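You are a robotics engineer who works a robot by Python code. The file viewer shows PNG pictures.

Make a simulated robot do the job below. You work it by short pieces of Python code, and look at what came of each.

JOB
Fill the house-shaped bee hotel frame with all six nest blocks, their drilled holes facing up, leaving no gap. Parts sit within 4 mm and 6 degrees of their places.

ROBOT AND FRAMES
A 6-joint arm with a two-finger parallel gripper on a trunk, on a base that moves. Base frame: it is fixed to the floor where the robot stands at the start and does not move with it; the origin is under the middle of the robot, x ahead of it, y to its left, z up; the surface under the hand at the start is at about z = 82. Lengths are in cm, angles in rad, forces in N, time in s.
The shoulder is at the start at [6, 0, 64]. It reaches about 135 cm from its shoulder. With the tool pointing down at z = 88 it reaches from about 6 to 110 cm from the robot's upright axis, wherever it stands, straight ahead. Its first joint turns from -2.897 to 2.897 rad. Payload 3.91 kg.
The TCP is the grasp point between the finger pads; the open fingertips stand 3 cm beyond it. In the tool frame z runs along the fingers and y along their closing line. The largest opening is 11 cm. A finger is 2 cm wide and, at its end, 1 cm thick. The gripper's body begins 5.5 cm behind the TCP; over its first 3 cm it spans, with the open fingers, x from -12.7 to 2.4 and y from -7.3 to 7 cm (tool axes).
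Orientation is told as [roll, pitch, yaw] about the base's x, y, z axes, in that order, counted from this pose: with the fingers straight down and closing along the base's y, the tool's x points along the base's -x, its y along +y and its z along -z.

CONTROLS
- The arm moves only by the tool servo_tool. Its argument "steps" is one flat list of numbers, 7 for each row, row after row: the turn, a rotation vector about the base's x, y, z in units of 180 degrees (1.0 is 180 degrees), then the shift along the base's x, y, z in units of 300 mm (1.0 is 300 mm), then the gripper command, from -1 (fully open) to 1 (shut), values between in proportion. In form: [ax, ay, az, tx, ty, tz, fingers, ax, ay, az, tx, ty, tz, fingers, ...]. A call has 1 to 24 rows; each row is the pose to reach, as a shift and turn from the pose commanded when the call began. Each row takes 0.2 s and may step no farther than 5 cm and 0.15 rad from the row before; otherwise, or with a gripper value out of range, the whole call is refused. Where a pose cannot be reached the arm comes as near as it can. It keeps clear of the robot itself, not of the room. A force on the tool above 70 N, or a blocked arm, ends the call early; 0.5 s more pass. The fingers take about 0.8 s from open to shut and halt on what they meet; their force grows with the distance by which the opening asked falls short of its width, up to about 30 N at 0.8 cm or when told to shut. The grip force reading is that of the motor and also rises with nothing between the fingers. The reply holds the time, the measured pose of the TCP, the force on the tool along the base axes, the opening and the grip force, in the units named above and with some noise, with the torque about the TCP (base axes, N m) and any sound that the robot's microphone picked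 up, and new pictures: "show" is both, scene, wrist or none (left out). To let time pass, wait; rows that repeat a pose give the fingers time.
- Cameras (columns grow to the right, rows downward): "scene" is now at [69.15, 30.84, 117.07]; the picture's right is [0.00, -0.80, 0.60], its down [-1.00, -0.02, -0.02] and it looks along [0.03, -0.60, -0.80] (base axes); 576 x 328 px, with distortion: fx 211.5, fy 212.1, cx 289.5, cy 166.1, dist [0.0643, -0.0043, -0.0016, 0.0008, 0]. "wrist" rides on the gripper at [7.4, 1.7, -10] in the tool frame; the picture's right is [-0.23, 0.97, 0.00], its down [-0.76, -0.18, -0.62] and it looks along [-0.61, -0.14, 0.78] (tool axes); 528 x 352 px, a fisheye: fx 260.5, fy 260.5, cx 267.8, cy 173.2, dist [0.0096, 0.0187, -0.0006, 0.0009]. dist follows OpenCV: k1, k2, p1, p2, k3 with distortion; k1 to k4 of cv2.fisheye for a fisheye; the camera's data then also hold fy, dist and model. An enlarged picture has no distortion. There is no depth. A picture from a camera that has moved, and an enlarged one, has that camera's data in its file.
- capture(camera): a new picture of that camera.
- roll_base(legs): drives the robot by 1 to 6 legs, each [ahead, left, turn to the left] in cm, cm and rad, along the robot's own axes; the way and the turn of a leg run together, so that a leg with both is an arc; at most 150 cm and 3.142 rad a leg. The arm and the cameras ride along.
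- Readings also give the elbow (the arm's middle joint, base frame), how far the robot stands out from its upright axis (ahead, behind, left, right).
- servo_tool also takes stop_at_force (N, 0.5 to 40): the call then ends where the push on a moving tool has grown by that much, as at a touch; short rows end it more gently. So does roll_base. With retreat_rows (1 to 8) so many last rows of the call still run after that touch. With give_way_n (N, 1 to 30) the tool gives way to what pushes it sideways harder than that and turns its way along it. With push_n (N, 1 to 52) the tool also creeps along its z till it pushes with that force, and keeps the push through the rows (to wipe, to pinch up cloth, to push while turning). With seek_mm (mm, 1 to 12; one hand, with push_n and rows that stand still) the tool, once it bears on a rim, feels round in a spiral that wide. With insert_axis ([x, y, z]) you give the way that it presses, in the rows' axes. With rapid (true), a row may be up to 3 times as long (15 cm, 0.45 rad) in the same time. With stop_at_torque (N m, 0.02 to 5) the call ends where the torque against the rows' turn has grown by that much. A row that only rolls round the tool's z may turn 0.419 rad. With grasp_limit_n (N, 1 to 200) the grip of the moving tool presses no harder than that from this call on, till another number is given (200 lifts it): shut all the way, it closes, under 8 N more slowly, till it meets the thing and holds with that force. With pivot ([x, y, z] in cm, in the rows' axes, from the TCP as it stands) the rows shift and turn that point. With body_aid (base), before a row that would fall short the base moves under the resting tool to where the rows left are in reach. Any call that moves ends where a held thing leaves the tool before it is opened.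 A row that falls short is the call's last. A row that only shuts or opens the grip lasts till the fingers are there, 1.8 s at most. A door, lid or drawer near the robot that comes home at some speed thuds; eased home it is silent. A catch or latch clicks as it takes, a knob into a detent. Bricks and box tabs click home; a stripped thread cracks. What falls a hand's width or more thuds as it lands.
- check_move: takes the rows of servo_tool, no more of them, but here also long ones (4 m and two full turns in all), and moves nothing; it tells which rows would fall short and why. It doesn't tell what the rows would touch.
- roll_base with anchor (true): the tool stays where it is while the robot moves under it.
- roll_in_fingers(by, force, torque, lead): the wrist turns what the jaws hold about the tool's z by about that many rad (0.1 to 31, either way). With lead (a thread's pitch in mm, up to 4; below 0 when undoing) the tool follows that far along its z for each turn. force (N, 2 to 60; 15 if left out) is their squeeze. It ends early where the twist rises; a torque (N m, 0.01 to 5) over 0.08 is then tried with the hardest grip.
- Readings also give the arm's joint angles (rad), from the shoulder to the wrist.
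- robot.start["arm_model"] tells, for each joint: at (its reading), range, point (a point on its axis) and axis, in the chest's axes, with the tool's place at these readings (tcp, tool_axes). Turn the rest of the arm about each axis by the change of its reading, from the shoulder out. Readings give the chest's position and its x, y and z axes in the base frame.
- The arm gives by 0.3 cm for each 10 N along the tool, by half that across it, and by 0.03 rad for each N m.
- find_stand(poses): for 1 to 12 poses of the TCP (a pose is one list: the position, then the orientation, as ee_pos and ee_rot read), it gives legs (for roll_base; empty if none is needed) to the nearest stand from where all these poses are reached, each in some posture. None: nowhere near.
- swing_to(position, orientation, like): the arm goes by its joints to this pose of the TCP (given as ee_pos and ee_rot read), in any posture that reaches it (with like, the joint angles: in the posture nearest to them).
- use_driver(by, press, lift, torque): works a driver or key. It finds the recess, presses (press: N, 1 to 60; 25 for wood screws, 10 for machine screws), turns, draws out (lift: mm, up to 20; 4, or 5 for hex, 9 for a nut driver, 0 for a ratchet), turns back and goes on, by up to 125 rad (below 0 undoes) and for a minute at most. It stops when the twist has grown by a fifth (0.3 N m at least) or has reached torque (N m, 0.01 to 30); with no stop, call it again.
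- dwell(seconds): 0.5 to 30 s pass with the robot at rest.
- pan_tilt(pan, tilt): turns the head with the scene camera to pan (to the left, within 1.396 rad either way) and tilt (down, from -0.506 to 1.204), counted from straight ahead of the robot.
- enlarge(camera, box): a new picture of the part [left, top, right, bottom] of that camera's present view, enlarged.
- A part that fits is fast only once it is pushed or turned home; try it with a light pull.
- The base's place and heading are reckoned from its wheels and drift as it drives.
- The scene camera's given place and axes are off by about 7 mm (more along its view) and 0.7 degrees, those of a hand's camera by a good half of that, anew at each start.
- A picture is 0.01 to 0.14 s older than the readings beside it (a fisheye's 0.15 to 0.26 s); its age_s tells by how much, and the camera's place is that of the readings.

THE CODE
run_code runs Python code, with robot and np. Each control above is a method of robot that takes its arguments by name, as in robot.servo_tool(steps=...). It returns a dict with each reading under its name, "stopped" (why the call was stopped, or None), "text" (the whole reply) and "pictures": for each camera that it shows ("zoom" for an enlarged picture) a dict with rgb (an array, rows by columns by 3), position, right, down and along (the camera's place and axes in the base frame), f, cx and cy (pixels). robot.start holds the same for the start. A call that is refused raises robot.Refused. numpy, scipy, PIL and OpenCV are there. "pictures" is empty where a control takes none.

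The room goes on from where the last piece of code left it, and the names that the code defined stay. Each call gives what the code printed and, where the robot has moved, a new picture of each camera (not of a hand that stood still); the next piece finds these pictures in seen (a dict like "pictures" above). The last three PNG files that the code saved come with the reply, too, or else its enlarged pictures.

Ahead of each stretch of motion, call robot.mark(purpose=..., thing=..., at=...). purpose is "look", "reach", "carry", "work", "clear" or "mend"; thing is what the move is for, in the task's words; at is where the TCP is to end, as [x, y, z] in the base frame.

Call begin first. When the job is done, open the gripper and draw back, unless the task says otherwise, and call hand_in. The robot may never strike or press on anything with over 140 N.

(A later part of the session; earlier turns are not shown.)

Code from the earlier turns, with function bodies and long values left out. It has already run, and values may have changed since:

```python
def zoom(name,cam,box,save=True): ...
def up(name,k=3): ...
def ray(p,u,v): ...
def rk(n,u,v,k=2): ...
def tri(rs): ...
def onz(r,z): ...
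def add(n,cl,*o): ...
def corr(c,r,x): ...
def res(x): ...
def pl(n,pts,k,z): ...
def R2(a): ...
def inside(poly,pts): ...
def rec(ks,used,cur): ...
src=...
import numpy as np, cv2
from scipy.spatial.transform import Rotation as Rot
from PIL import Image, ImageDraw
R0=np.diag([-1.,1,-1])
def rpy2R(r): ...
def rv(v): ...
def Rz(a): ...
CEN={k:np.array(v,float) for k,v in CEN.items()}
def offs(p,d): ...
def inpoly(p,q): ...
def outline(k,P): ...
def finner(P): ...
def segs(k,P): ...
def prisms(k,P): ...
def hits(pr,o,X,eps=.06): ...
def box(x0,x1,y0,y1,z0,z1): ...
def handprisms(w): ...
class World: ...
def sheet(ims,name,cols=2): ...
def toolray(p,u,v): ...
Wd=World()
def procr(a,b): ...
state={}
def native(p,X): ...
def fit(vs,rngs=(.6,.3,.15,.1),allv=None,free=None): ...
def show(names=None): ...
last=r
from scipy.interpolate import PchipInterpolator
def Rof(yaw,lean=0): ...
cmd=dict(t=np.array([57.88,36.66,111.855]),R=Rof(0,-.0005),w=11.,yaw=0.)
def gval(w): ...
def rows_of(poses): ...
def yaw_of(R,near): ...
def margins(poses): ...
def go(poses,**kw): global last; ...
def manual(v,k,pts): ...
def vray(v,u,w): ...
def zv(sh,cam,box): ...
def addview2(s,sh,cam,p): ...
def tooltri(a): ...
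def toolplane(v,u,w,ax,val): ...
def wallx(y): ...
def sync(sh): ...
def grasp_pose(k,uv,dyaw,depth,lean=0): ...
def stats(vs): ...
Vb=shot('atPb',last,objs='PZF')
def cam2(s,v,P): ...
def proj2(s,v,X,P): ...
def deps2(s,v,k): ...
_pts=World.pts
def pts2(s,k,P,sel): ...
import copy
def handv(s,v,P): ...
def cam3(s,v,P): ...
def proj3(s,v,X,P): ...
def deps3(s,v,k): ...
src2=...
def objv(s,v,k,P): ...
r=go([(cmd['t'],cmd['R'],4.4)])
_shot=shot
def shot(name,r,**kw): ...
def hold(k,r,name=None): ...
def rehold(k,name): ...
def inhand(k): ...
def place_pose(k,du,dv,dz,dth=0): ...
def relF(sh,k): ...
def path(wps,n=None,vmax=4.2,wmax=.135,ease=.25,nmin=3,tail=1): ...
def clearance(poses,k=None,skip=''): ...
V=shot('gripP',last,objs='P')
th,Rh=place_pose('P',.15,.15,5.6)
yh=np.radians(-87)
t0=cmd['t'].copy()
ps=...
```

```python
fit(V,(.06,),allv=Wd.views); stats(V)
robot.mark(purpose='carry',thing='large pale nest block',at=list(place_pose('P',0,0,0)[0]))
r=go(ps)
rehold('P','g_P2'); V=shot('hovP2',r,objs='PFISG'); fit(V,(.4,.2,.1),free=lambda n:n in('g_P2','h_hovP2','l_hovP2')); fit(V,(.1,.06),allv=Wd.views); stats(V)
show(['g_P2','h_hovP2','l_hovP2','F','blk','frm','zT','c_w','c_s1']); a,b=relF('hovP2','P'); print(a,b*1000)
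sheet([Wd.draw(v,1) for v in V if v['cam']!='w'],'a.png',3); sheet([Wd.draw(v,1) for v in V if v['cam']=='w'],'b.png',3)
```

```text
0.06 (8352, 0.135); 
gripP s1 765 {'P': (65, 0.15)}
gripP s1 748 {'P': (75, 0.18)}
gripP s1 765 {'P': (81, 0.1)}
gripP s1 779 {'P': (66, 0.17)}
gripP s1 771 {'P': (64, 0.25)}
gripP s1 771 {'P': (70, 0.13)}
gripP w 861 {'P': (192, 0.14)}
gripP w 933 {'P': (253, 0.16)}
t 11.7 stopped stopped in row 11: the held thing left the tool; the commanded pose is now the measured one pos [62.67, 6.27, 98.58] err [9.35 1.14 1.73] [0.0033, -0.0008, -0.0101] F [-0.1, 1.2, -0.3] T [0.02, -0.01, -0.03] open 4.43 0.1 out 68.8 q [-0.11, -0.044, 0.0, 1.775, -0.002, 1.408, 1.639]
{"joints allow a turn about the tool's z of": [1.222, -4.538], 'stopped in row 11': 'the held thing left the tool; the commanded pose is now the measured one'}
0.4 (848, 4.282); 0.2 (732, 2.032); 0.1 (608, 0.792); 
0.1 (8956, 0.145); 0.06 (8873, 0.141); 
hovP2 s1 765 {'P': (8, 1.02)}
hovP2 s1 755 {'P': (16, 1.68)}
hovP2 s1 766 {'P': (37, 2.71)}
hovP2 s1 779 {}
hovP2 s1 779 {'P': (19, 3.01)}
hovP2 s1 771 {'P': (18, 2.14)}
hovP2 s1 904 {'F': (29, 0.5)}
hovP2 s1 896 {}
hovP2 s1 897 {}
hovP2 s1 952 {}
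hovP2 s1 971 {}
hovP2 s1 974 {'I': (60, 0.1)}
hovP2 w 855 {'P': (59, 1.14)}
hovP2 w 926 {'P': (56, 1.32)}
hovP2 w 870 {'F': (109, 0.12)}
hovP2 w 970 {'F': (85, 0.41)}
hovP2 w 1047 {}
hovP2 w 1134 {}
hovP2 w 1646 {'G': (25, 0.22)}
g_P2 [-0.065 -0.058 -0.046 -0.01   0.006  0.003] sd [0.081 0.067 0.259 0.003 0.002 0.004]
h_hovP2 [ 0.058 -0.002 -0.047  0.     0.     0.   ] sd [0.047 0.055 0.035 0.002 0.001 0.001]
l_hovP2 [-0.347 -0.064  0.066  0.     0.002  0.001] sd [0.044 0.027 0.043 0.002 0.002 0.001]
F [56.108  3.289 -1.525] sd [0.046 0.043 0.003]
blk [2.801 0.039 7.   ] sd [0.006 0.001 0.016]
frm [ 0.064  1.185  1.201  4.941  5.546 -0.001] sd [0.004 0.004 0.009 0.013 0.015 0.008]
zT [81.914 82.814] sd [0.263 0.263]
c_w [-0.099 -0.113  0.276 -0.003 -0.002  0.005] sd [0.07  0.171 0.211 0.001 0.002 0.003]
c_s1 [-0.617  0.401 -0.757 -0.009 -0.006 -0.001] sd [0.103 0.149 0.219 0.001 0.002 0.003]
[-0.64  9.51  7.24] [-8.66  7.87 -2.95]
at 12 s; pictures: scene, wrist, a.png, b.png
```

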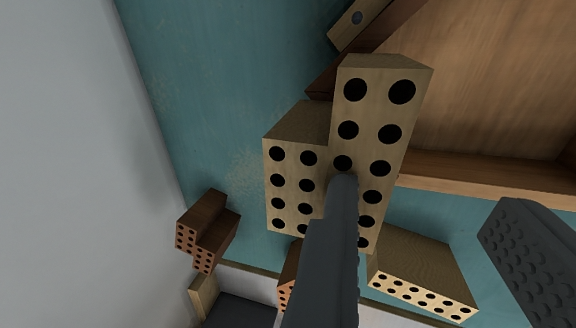

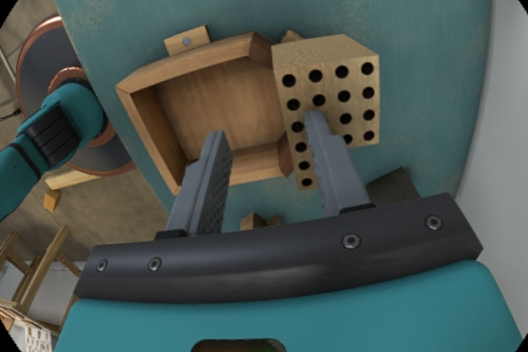

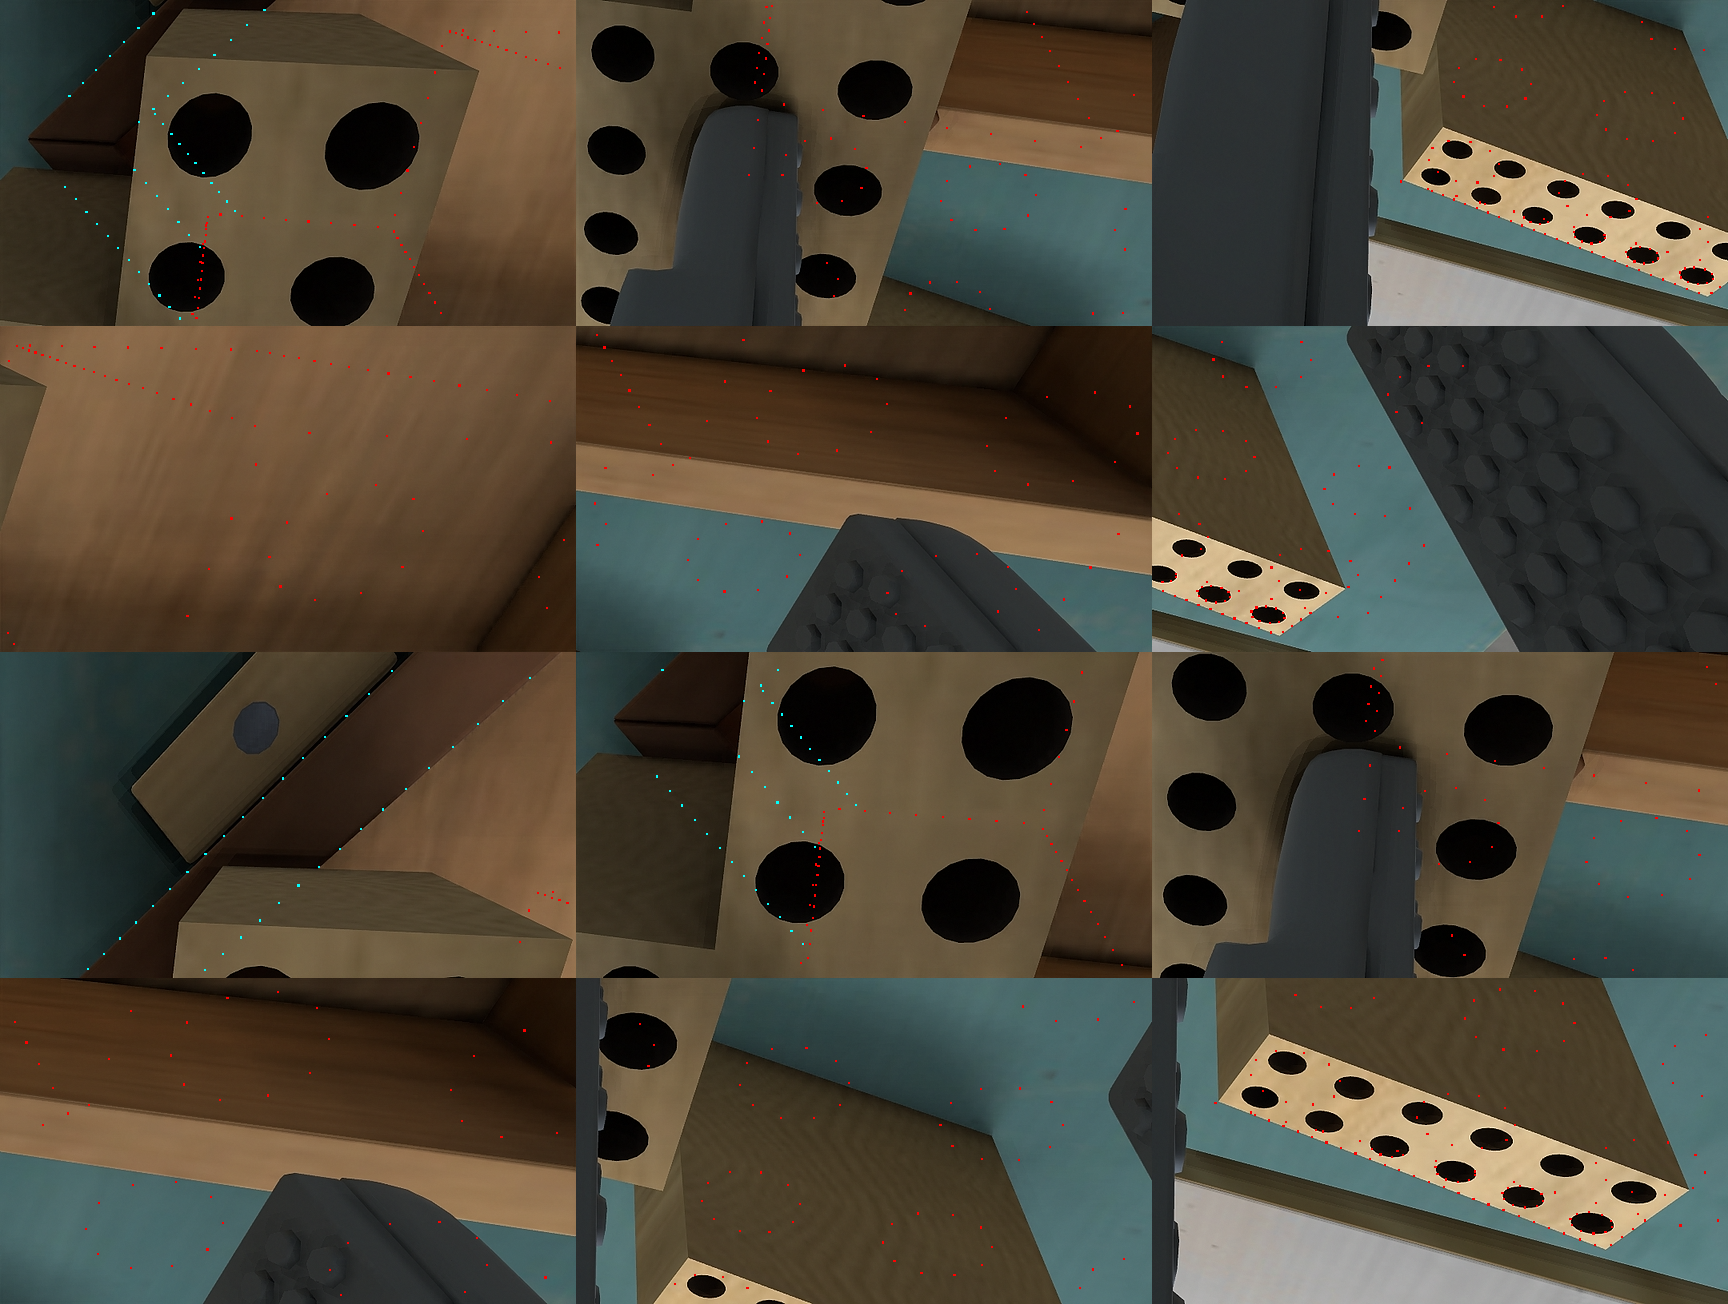

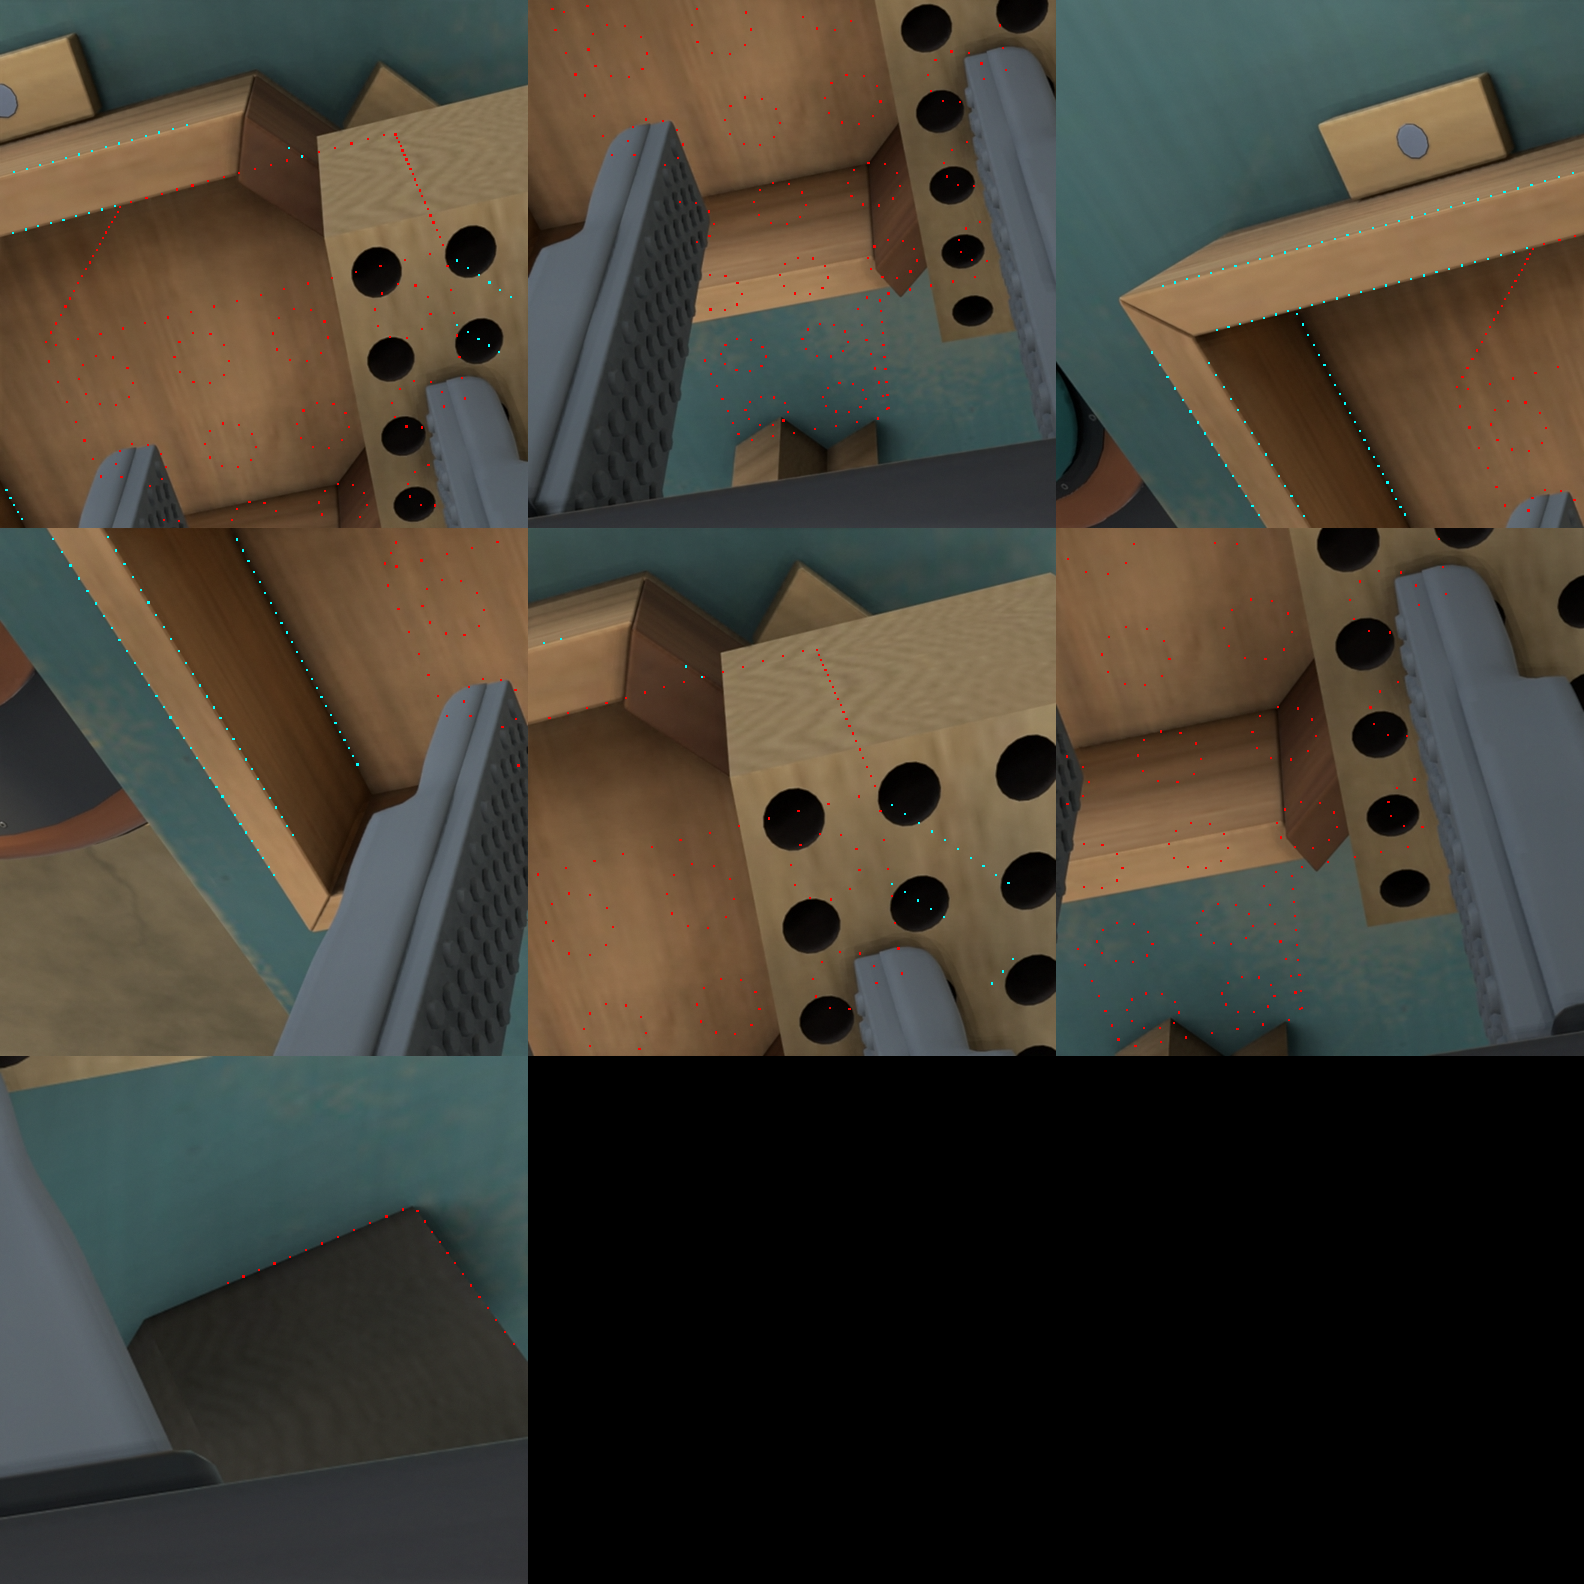

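```python
print(r['text']); print(np.array([p_[0] for p_ in ps]).round(1).tolist())
for v in V: v['m']={}
Wd.par('roofP',[-.6,13,5.55,0,0,0],[3,3,1,.1,.1,.2]); state['P']=('in','roofP'); Wd.shots['hovP2']['state']=dict(state)
sv=[v for v in V if v['cam']!='w']; wv=[v for v in V if v['cam']=='w']
manual(wv[0],'P',[((0,0,1),(325,238)),((0,0,0),(317,137))]); manual(wv[1],'P',[((3,0,1),(414,342))])
manual(sv[0],'P',[((3,1,1),(146,56)),((3,0,1),(479,71)),((3,1,0),(157,9)),((3,0,0),(360,15))])
print(Wd.solve(V,free=lambda n:n=='roofP',c=50,it=5),Wd.P['roofP'])
Wd.views=[v for v in Wd.views if v['shot']!='hovP2']
print(Wd.solve(Wd.views))
V=shot('drop',r,objs='PFIZ'); Wd.pri['l_drop']=(np.zeros(6),np.array([.3]*3+[.003]*3))
for v in V: v['skip']=v['skip'].replace('P','').replace('F','')
fit(V,(.4,.2,.1),free=lambda n:n in('roofP','h_drop','l_drop')); fit(V,(.1,.06),allv=Wd.views); stats(V)
show(['roofP','h_drop','l_drop','F','blk','frm','zT','c_w','c_s1']); print(Wd.obj('drop','P',Wd.P)[1])
sheet([Wd.draw(v,1) for v in V if v['cam']!='w'],'a.png',3); sheet([Wd.draw(v,1) for v in V if v['cam']=='w'],'b.png',3)
```

```text
clock: 11.7
ee_pos: [62.67, 6.27, 98.58]
ee_rot: [0.0, -0.002, -1.53]
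wrist_force: [-0.1, 1.2, -0.3]
ft_torque: [0.02, -0.01, -0.03]
opening: 4.43
gripper_force: 0.1
joint angles: [-0.11, -0.044, 0.0, 1.775, -0.002, 1.408, 1.639]
elbow: [7.98, 0.27, 123.68]
joints allow a turn about the tool's z of: [1.222, -4.538]
robot x, y, heading: [-0.19, -0.05, -0.002]
stands out: [68.8, 30.5, 30.5, 30.5]
chest position: [6.15, 0.04, 63.97]
chest axes: [[1.0, 0.0, -0.0033], [0.0, 1.0, -0.0003], [0.0033, 0.0003, 1.0]]
head pan, tilt: [0.272, 0.529]
stopped in row 11: the held thing left the tool; the commanded pose is now the measured one
[[81.1, 8.6, 90.7], [81.0, 8.6, 92.2], [80.5, 8.6, 94.6], [78.1, 8.4, 97.0], [75.0, 8.1, 98.2], [71.5, 7.6, 98.3], [68.1, 7.0, 98.3], [64.7, 6.3, 98.4], [61.3, 5.8, 98.4], [58.0, 5.4, 98.4], [55.5, 5.2, 97.8], [54.0, 5.2, 97.1], [53.4, 5.1, 96.9], [53.3, 5.1, 96.8]]
(14, 2.14) [-0.52 13.3   5.68  0.02 -0.   -0.  ]
(8352, 0.135)
0.4 (2195, 0.689); 0.2 (2208, 0.369); 0.1 (2196, 0.305); 
0.1 (10547, 0.15); 0.06 (10551, 0.149); 
drop s1 924 {'P': (57, 0.21)}
drop s1 889 {'P': (78, 0.15)}
drop s1 906 {'P': (23, 0.1)}
drop s1 914 {'P': (96, 0.2)}
drop s1 892 {'P': (53, 0.19), 'F': (33, 0.57)}
drop s1 900 {'P': (19, 0.05)}
drop s1 904 {'P': (61, 0.07), 'F': (27, 0.47)}
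drop s1 896 {'P': (71, 0.15), 'F': (8, 0.4)}
drop s1 897 {'P': (60, 0.15), 'F': (12, 0.53)}
drop s1 952 {'F': (61, 0.3)}
drop s1 971 {'P': (18, 0.14), 'I': (77, 0.16)}
drop s1 974 {'I': (215, 0.09)}
drop s1 1266 {'Z': (170, 0.11)}
drop s1 1300 {'Z': (205, 0.12)}
drop w 950 {'P': (201, 0.46)}
drop w 1043 {'P': (123, 0.41), 'F': (42, 0.54)}
drop w 870 {'F': (115, 0.28)}
drop w 970 {'F': (88, 0.54)}
drop w 1047 {'P': (130, 0.52), 'F': (15, 1.31)}
drop w 1134 {'P': (70, 0.34), 'F': (71, 0.39)}
roofP [-0.503 13.23   5.576 -0.001  0.    -0.018] sd [0.006 0.031 0.017 0.001 0.001 0.001]
h_drop [ 0.062  0.007 -0.069  0.     0.001  0.001] sd [0.045 0.053 0.026 0.001 0.001 0.001]
l_drop [-0.202 -0.073  0.11   0.002  0.008  0.001] sd [0.006 0.007 0.011 0.001 0.001 0.001]
F [56.125  3.301 -1.524] sd [0.046 0.042 0.003]
blk [2.802 0.039 7.003] sd [0.006 0.001 0.016]
frm [ 0.067  1.185  1.182  4.937  5.536 -0.017] sd [0.004 0.004 0.008 0.012 0.015 0.007]
zT [81.914 82.835] sd [0.272 0.272]
c_w [-0.094 -0.126  0.261 -0.003 -0.002  0.004] sd [0.07  0.176 0.217 0.001 0.002 0.002]
c_s1 [-0.628  0.414 -0.749 -0.009 -0.005 -0.002] sd [0.103 0.152 0.226 0.001 0.002 0.003]
[66.43  6.25 88.41]
at 12 s; pictures: a.png, b.png
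```

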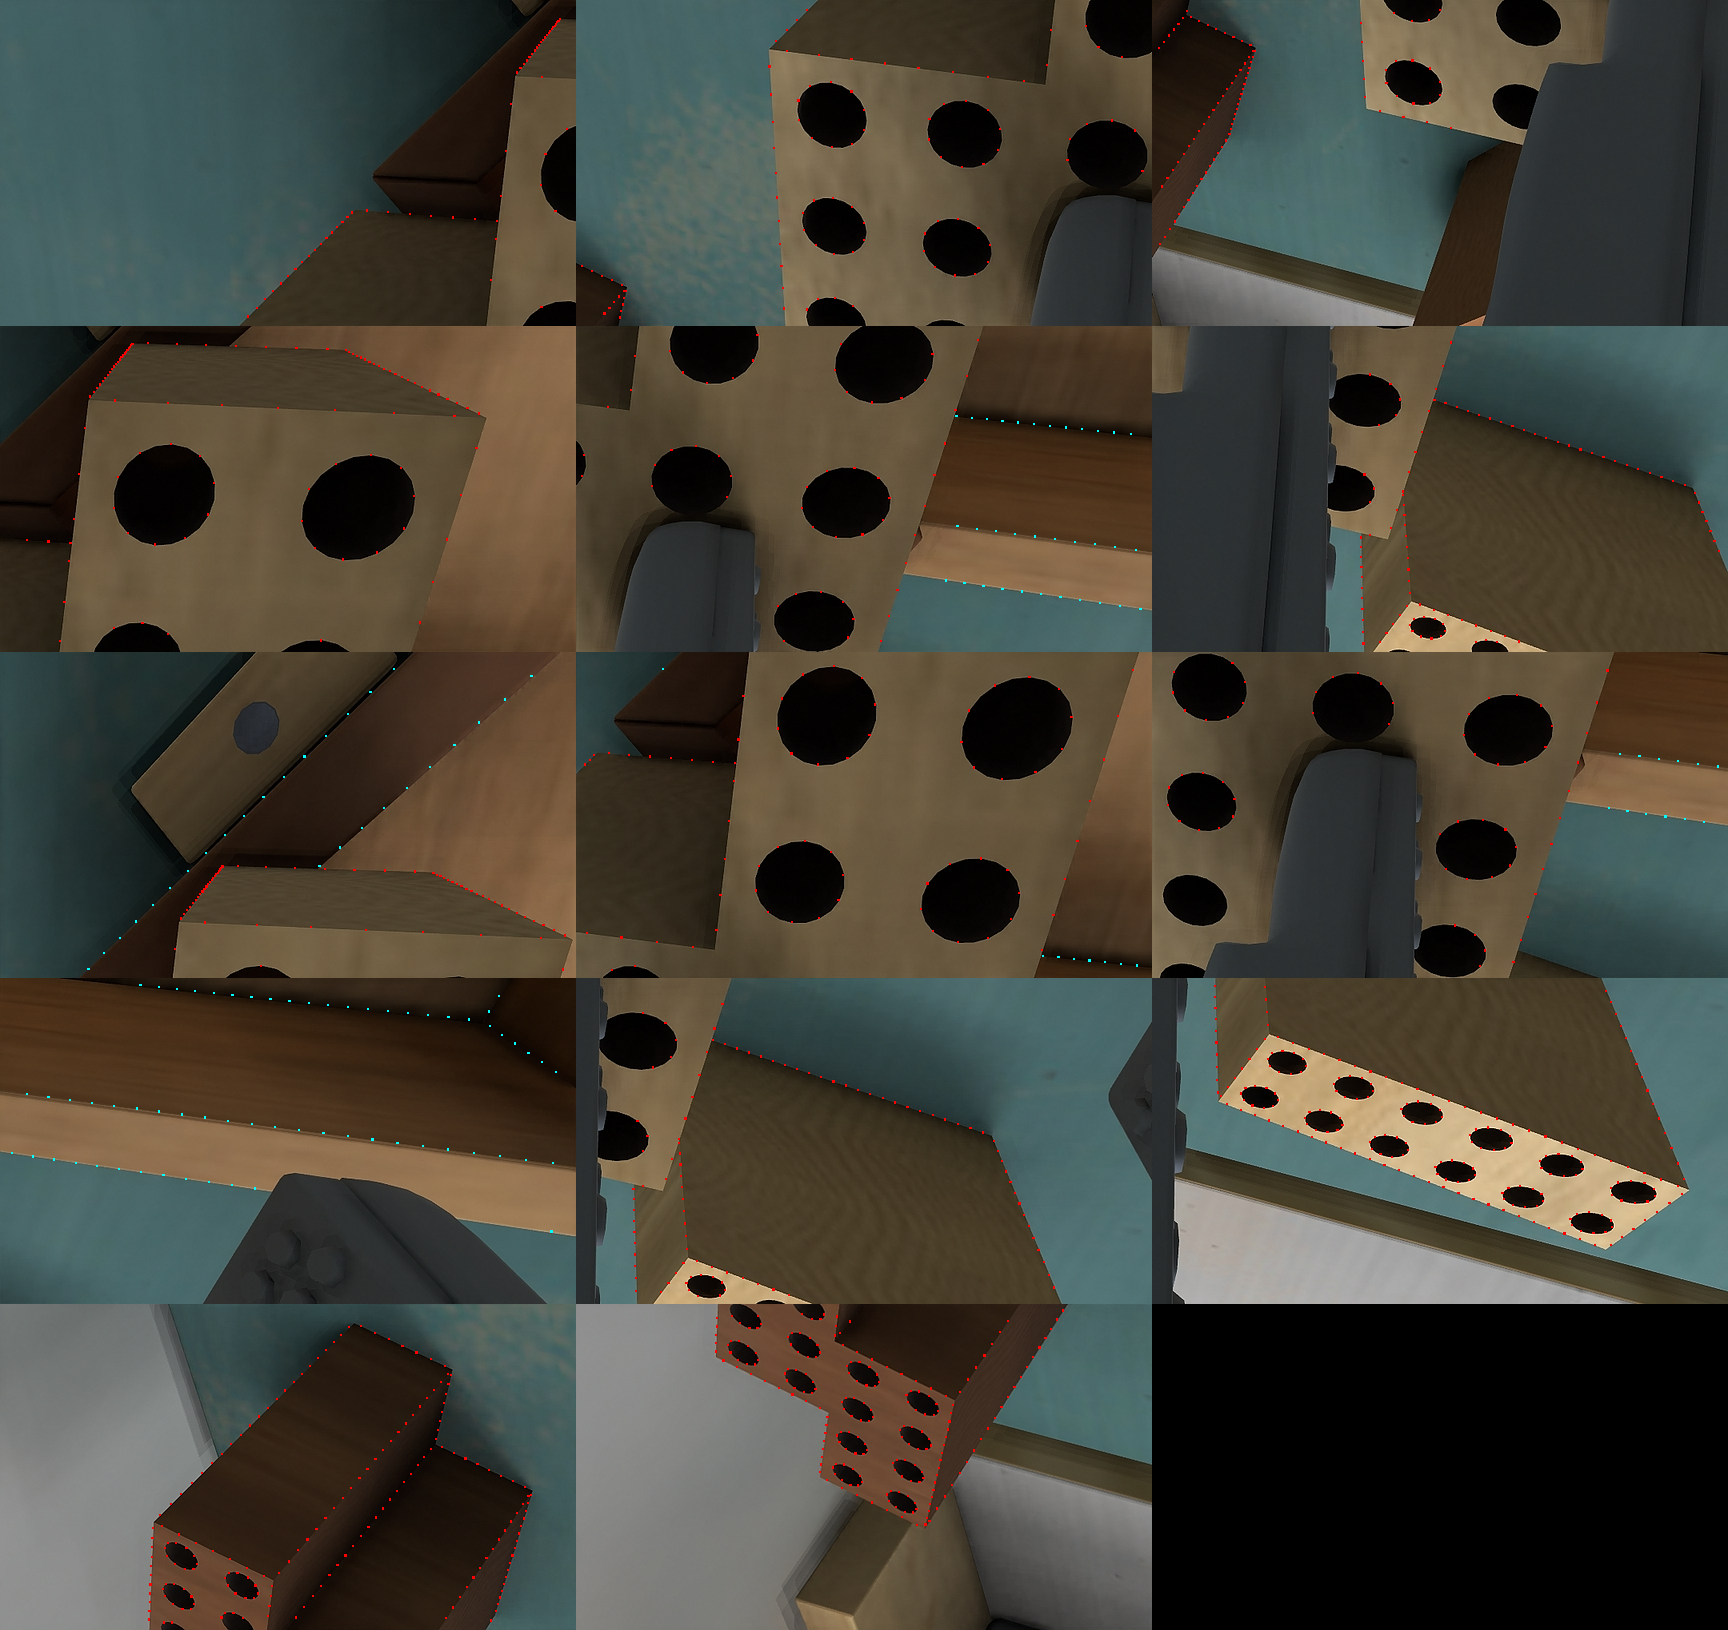

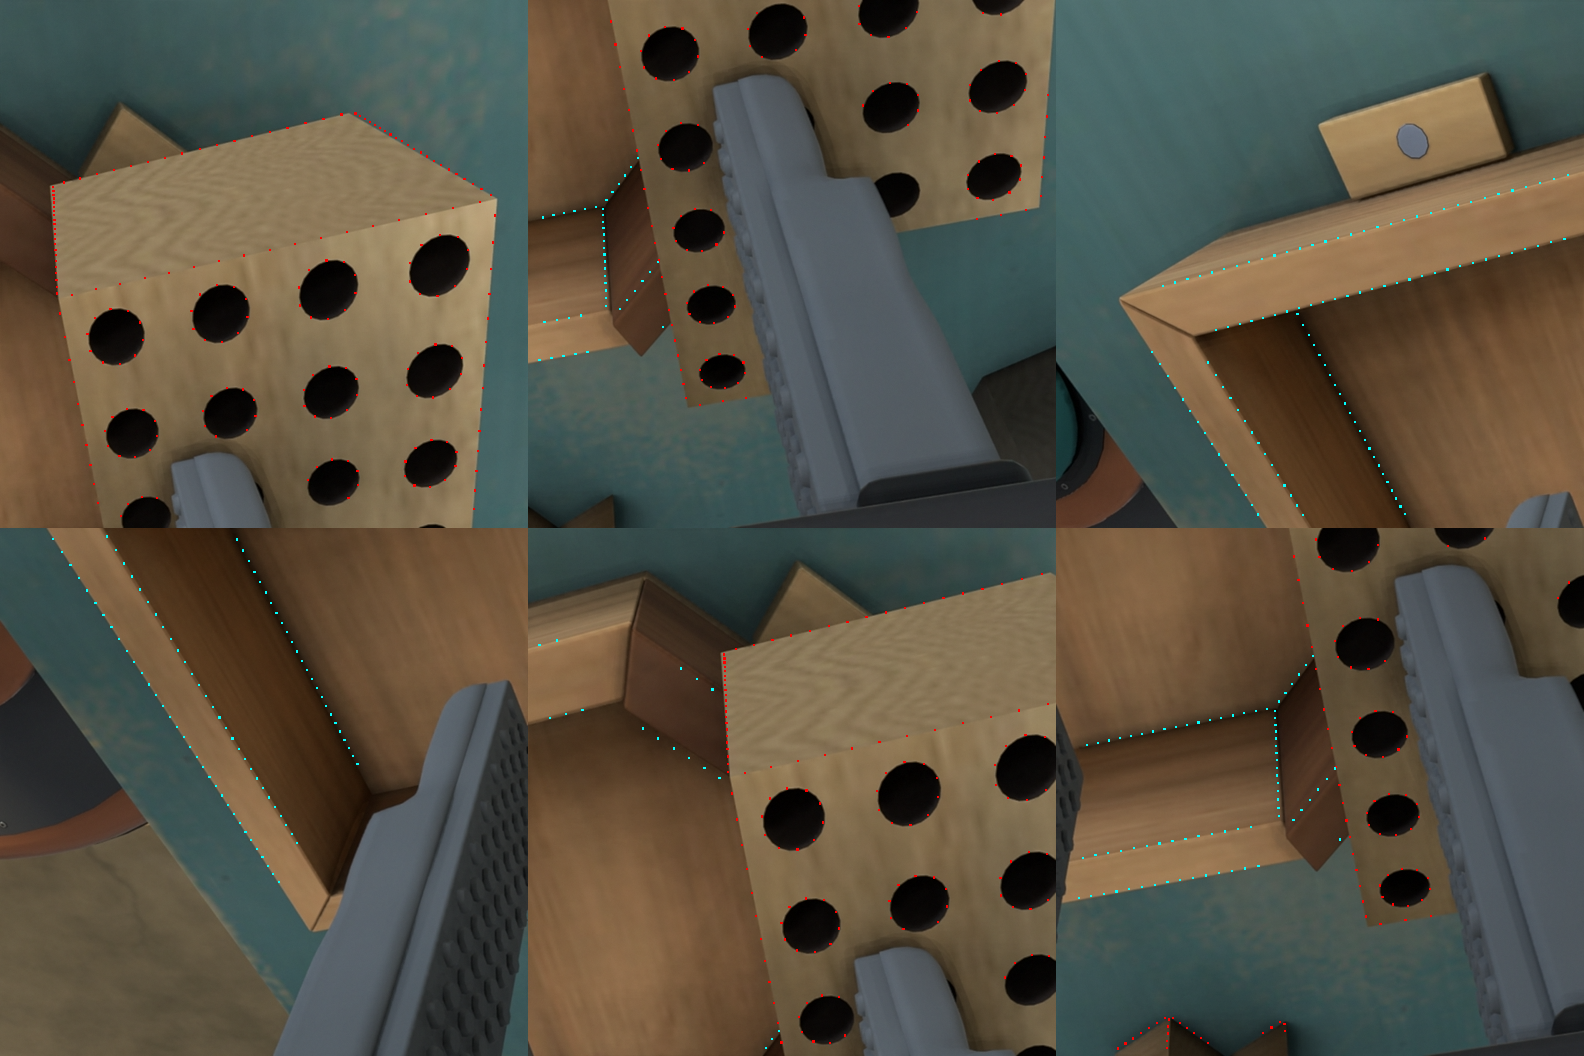

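```python
Pk=copy.deepcopy(Wd.P); np.set_printoptions(precision=4)
Wd.pri['l_drop']=(np.zeros(6),np.array([.3]*3+[.01]*3))
for c in('s1','w'):
    vs=[v for v in V if v['cam']==c]
    for g in(.1,.06):
        for v in vs: Wd.match(v,g)
        e=Wd.solve(vs,free=lambda n:n in(('roofP','h_drop') if c=='s1' else('roofP','l_drop')))
    Ro,to=Wd.obj('drop','P',Wd.P); Rh,th=handv(Wd,vs[0],Wd.P)
    print(c,e,Wd.P['roofP'],Wd.sd['roofP'],Wd.P['h_drop'],Wd.P['l_drop'],'\n tip over top',[(Ro.T@(th+Rh@[x_,y_,3]-to))[2]-7.0 for x_ in(-1,1) for y_ in(2.3,3.2)])
np.set_printoptions(precision=2)
z=robot.enlarge(camera='scene',box=[300,150,396,205])['pictures']['zoom']; Image.fromarray(z['rgb']).resize((1152,652),Image.BICUBIC).save('a.png')
z=robot.enlarge(camera='wrist',box=[285,90,345,150])['pictures']['zoom']; Image.fromarray(z['rgb']).save('b.png')
```

```text
s1 (1347, 0.107) [-0.5027 13.2465  5.5893 -0.0005 -0.0007 -0.0171] [0.004  0.006  0.0091 0.0007 0.0007 0.0005] [ 0.0719  0.0153 -0.0554 -0.0005  0.001   0.0012] [-0.2015 -0.0726  0.1104  0.0016  0.0076  0.0009] 
 tip over top [np.float64(0.09932449459986081), np.float64(0.09879842944381956), np.float64(0.09573283459737425), np.float64(0.095206769441333)]
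w (848, 0.177) [-0.5123 13.0892  5.5776 -0.0083  0.0013 -0.0197] [0.0113 0.0155 0.0258 0.0021 0.0016 0.0013] [ 0.0719  0.0153 -0.0554 -0.0005  0.001   0.0012] [-0.3226 -0.085   0.0821  0.0022  0.0027  0.0015] 
 tip over top [np.float64(0.17398401281328812), np.float64(0.1781728690181108), np.float64(0.1707845786396991), np.float64(0.17497343484452266)]
at 12 s; pictures: a.png, b.png
```

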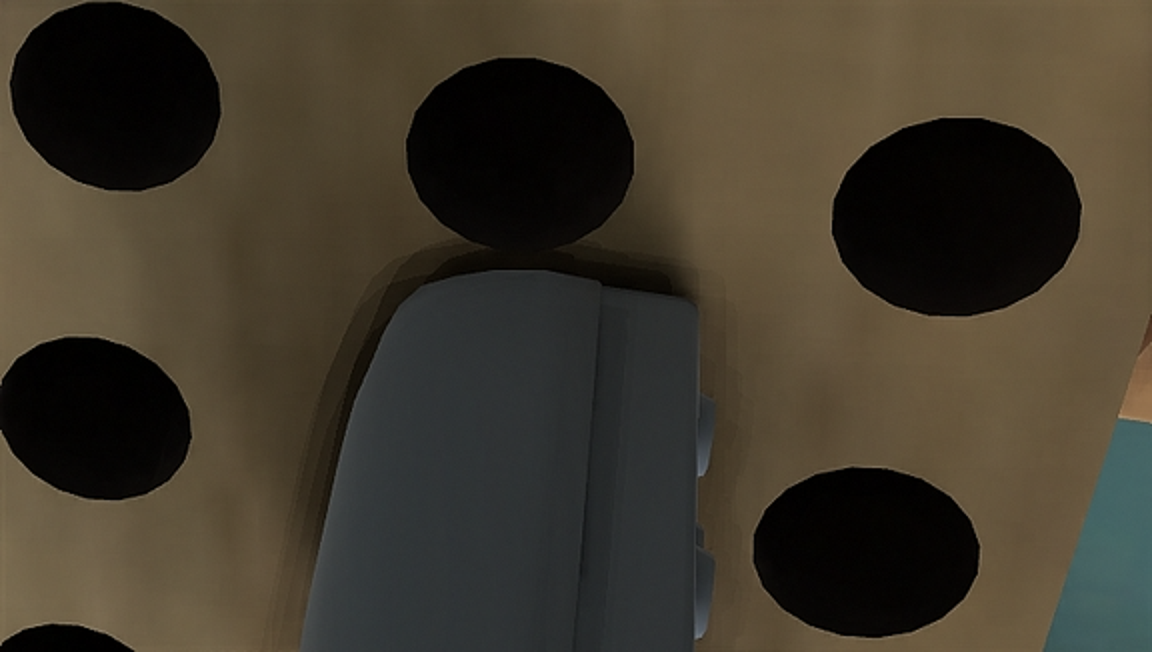

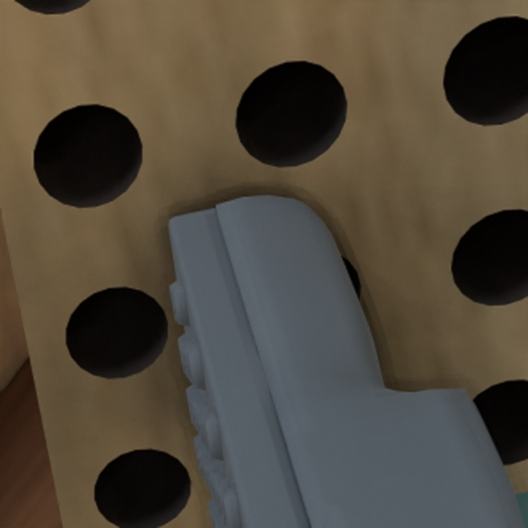

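```python
robot.mark(purpose='mend',thing='large pale nest block',at=[66.4,6.25,96.4])
Wd.views=[v for v in Wd.views if not(v['shot']=='drop' and v['cam']=='w')]
r=robot.dwell(seconds=0.6); last=r; print(r['text'])
Wd.par('roofP2',[-.5,13.25,5.58,0,0,-.017],[3,3,1,.1,.1,.2]); state['P']=('in','roofP2')
V=shot('drop2',r,objs='PFIZ'); Wd.pri['l_drop2']=(np.zeros(6),np.array([.01]*3+[.0003]*3))
for v in V: v['skip']=v['skip'].replace('P','').replace('F','')
fit(V,(.3,.1),free=lambda n:n in('roofP2','h_drop2')); fit(V,(.1,.06),allv=Wd.views); stats(V)
show(['roofP','roofP2','h_drop2','F','blk','frm','zT','c_w','c_s1']); print(Wd.obj('drop2','P',Wd.P)[1])
Image.fromarray(Wd.shots['drop2']['scene']['rgb']).save('a.png')
```

```text
clock: 12.3
ee_pos: [62.65, 6.27, 98.6]
ee_rot: [0.002, -0.002, -1.53]
wrist_force: [0.4, 0.4, 0.7]
mean force: [-0.07, 0.41, -0.21]
ft_torque: [0.03, 0.02, 0.01]
opening: 4.43
gripper_force: 0.1
joint angles: [-0.11, -0.044, 0.0, 1.775, -0.002, 1.408, 1.639]
elbow: [7.98, 0.27, 123.68]
robot x, y, heading: [-0.21, -0.05, -0.002]
stands out: [68.8, 30.5, 30.5, 30.5]
chest position: [5.99, 0.04, 63.88]
chest axes: [[1.0, 0.0, -0.0028], [0.0, 1.0, -0.0002], [0.0028, 0.0002, 1.0]]
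head pan, tilt: [0.272, 0.529]
0.3 (2247, 0.296); 0.1 (2236, 0.228); 
0.1 (11934, 0.135); 0.06 (11895, 0.135); 
drop2 s1 913 {'P': (58, 0.11), 'F': (8, 0.34)}
drop2 s1 900 {'P': (78, 0.12)}
drop2 s1 905 {'P': (25, 0.1)}
drop2 s1 904 {'P': (97, 0.15), 'F': (8, 0.27)}
drop2 s1 903 {'P': (49, 0.14), 'F': (34, 0.3)}
drop2 s1 900 {'P': (18, 0.08)}
drop2 s1 904 {'P': (61, 0.09), 'F': (27, 0.15)}
drop2 s1 896 {'P': (68, 0.14), 'F': (8, 0.2)}
drop2 s1 897 {'P': (61, 0.12), 'F': (14, 0.17)}
drop2 s1 952 {'F': (59, 0.21)}
drop2 s1 970 {'P': (17, 0.07), 'I': (68, 0.22)}
drop2 s1 974 {'I': (204, 0.07)}
drop2 s1 1289 {'Z': (167, 0.07)}
drop2 s1 1277 {'Z': (211, 0.09)}
drop2 w 957 {'P': (198, 0.16)}
drop2 w 1050 {'P': (132, 0.16), 'F': (39, 0.61)}
drop2 w 876 {'F': (105, 0.09)}
drop2 w 977 {'F': (82, 0.2)}
drop2 w 1038 {'P': (138, 0.16), 'F': (14, 0.65)}
drop2 w 1124 {'P': (77, 0.18), 'F': (71, 0.35)}
roofP [-0.51  13.269  5.589 -0.001 -0.001 -0.016] sd [0.006 0.028 0.016 0.001 0.001 0.001]
roofP2 [-0.511 13.268  5.591 -0.    -0.    -0.015] sd [0.006 0.028 0.015 0.001 0.001 0.001]
h_drop2 [ 0.02   0.004 -0.043 -0.     0.002  0.001] sd [0.038 0.043 0.024 0.001 0.001 0.001]
F [56.118  3.3   -1.526] sd [0.045 0.042 0.003]
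blk [2.803 0.039 7.007] sd [0.006 0.001 0.015]
frm [ 0.064  1.183  1.202  4.934  5.534 -0.001] sd [0.004 0.004 0.007 0.011 0.014 0.006]
zT [81.907 82.841] sd [0.271 0.271]
c_w [-0.084 -0.133  0.251 -0.004 -0.001  0.004] sd [0.062 0.173 0.215 0.001 0.002 0.002]
c_s1 [-0.655  0.414 -0.746 -0.009 -0.005 -0.002] sd [0.099 0.147 0.225 0.001 0.001 0.002]
[66.46  6.24 88.43]
at 12 s; pictures: scene, wrist, a.png
```

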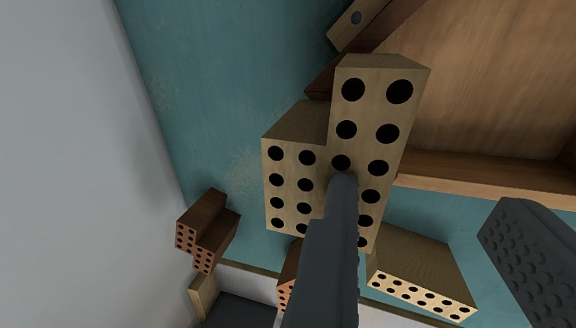

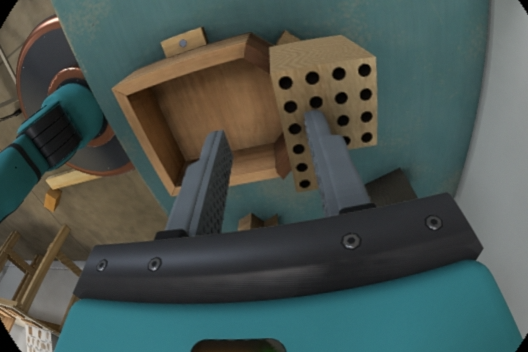

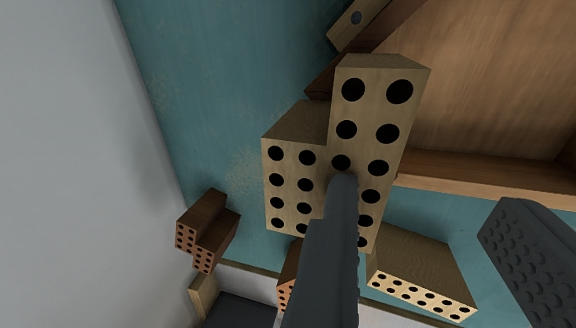

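```python
sync('drop2'); cmd['w']=4.4
Ro,to=Wd.obj('drop2','P',Wd.P); yg=np.arctan2(Ro[1,0],Ro[0,0]); Rg=Rof(yg); tg=to+[-.05,0,7.0-1.95+3]; t0=cmd['t'].copy()
ps=path([(t0+[1,0,.7],Rg,yg,6.),(np.r_[tg[:2],t0[2]+.5],Rg,yg,7.6),(tg,Rg,yg,7.6)],vmax=1.1,ease=.25)
print(tg,np.degrees(yg),len(ps),clearance(ps))
r=go(ps); V=shot('atP2',r,objs='PF')
for v in V: v['skip']=v['skip'].replace('P','').replace('F','')
fit(V,(.3,.12,.08),free=lambda n:n in('h_atP2','l_atP2')); show(['h_atP2','l_atP2']); R,t=Wd.hand('atP2',Wd.P); print(t-tg,Rot.from_matrix(R@Rg.T).as_rotvec()*1000)
Image.fromarray(Wd.shots['atP2']['scene']['rgb']).save('a.png')
```

```text
[66.41  6.24 96.48] -88.28619376662871 9 0.29P 0.74P 0.81P 0.76P 1.11P 0.99P 0.99P 0.99P 0.99P
t 14.4 stopped None pos [66.7, 6.28, 96.49] err [0.29 0.04 0.01] [-0.0032, 0.0069, 0.0009] F [0.6, 0.4, -1.1] T [0.01, 0.02, 0.0] open 7.62 0.1 out 72.5 q [-0.103, 0.023, 0.0, 1.74, -0.002, 1.381, 1.642]
{"joints allow a turn about the tool's z of": [1.222, -4.538]}
0.3 (1557, 7.74); 0.12 (1610, 0.817); 0.08 (1695, 0.193); 
h_atP2 [-0.245 -0.028  0.023  0.    -0.003  0.   ] sd [0.002 0.002 0.002 0.    0.    0.   ]
l_atP2 [-0.006 -0.008  0.074 -0.    -0.    -0.   ] sd [0.002 0.003 0.004 0.    0.    0.   ]
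[0.04 0.01 0.03] [-2.73  3.7   1.07]
at 14 s; pictures: scene, wrist, a.png
```

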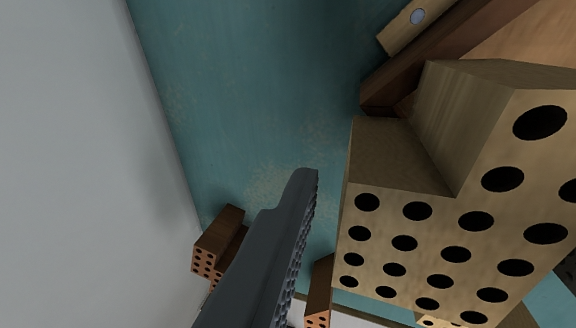

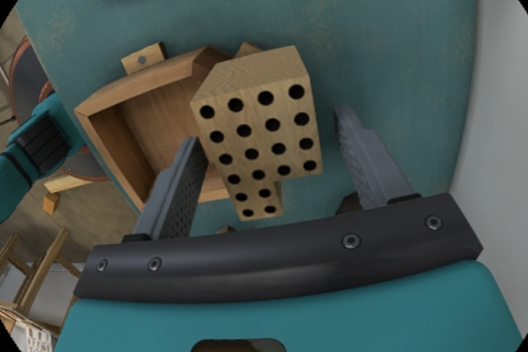

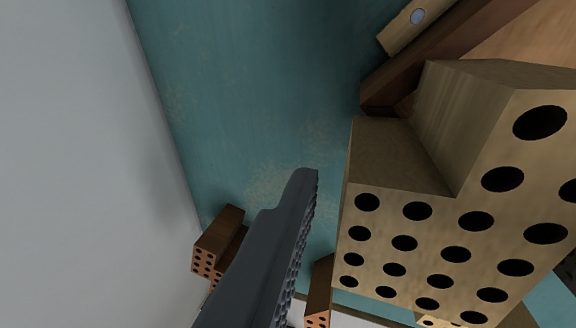

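```python
sync('atP2')
r=go([(cmd['t'],cmd['R'],0.)]); F0=r.get('mean force')
def hold_from(k,sh,name):
    Ro,to=Wd.obj(sh,k,Wd.P); Rh,th=Wd.hand(sh,Wd.P); Wd.nom[name]=(Rh.T@Ro,Rh.T@(to-th)); Wd.par(name,np.zeros(6),[1]*3+[.1]*3); state[k]=('held',name)
def inh(k,name):
    Ri,ti=inhand(k); print(name,'in hand',np.round(ti,3).tolist(),'tilt',np.round(Ri[:2,2]*1000,1).tolist(),'yaw',round(np.degrees(np.arctan2(Ri[1,0],-Ri[0,0])),2))
hold_from('P','atP2','g_P3'); V=shot('gripP3',r,objs='P'); fit(V,(.25,.1,.06),free=lambda n:n=='g_P3'); inh('P','closed')
t0=cmd['t'].copy(); ps=path([(t0+[-.1,0,.5],cmd['R'],yg,0),(t0+[-1.2,-.6,.7],cmd['R'],yg,0)],vmax=.6); ps+=ps[-1:]*2
r=go(ps); rehold('P','g_P4'); V=shot('liftP',r,objs='P'); fit(V,(.4,.25,.1,.06),free=lambda n:n=='g_P4'); inh('P','lifted')
Image.fromarray(Wd.shots['liftP']['scene']['rgb']).save('a.png')
```

```text
t 15.5 stopped None pos [66.68, 6.25, 96.47] err [ 0.22 -0.   -0.04] [-0.0013, -0.0018, 0.0008] F [0.4, -0.7, -0.2] T [-0.03, -0.05, -0.01] open 5.47 29.7 out 72.4 q [-0.103, 0.021, 0.0, 1.742, -0.003, 1.375, 1.642]
{'mean force': [0.01, 0.12, -0.11], "joints allow a turn about the tool's z of": [1.222, -4.538]}
0.25 (752, 0.409); 0.1 (748, 0.203); 0.06 (748, 0.203); 
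closed in hand [-0.014, 0.03, 8.053] tilt [-1.8, 6.8] yaw 0.03
t 17.2 stopped None pos [65.39, 5.71, 97.04] err [ 0.13  0.06 -0.17] [-0.0013, -0.0018, 0.0008] F [0.2, -0.5, -1.7] T [0.01, 0.01, -0.01] open 5.47 30.2 out 71.2 q [-0.096, -0.002, 0.0, 1.754, -0.003, 1.386, 1.637]
{'mean force': [-0.22, -0.01, -1.23], "joints allow a turn about the tool's z of": [1.222, -4.538]}
0.4 (724, 0.24); 0.25 (736, 0.216); 0.1 (727, 0.203); 0.06 (723, 0.2); 
lifted in hand [-0.017, 0.033, 8.051] tilt [-1.8, 6.5] yaw 0.03
at 17 s; pictures: scene, wrist, a.png
```

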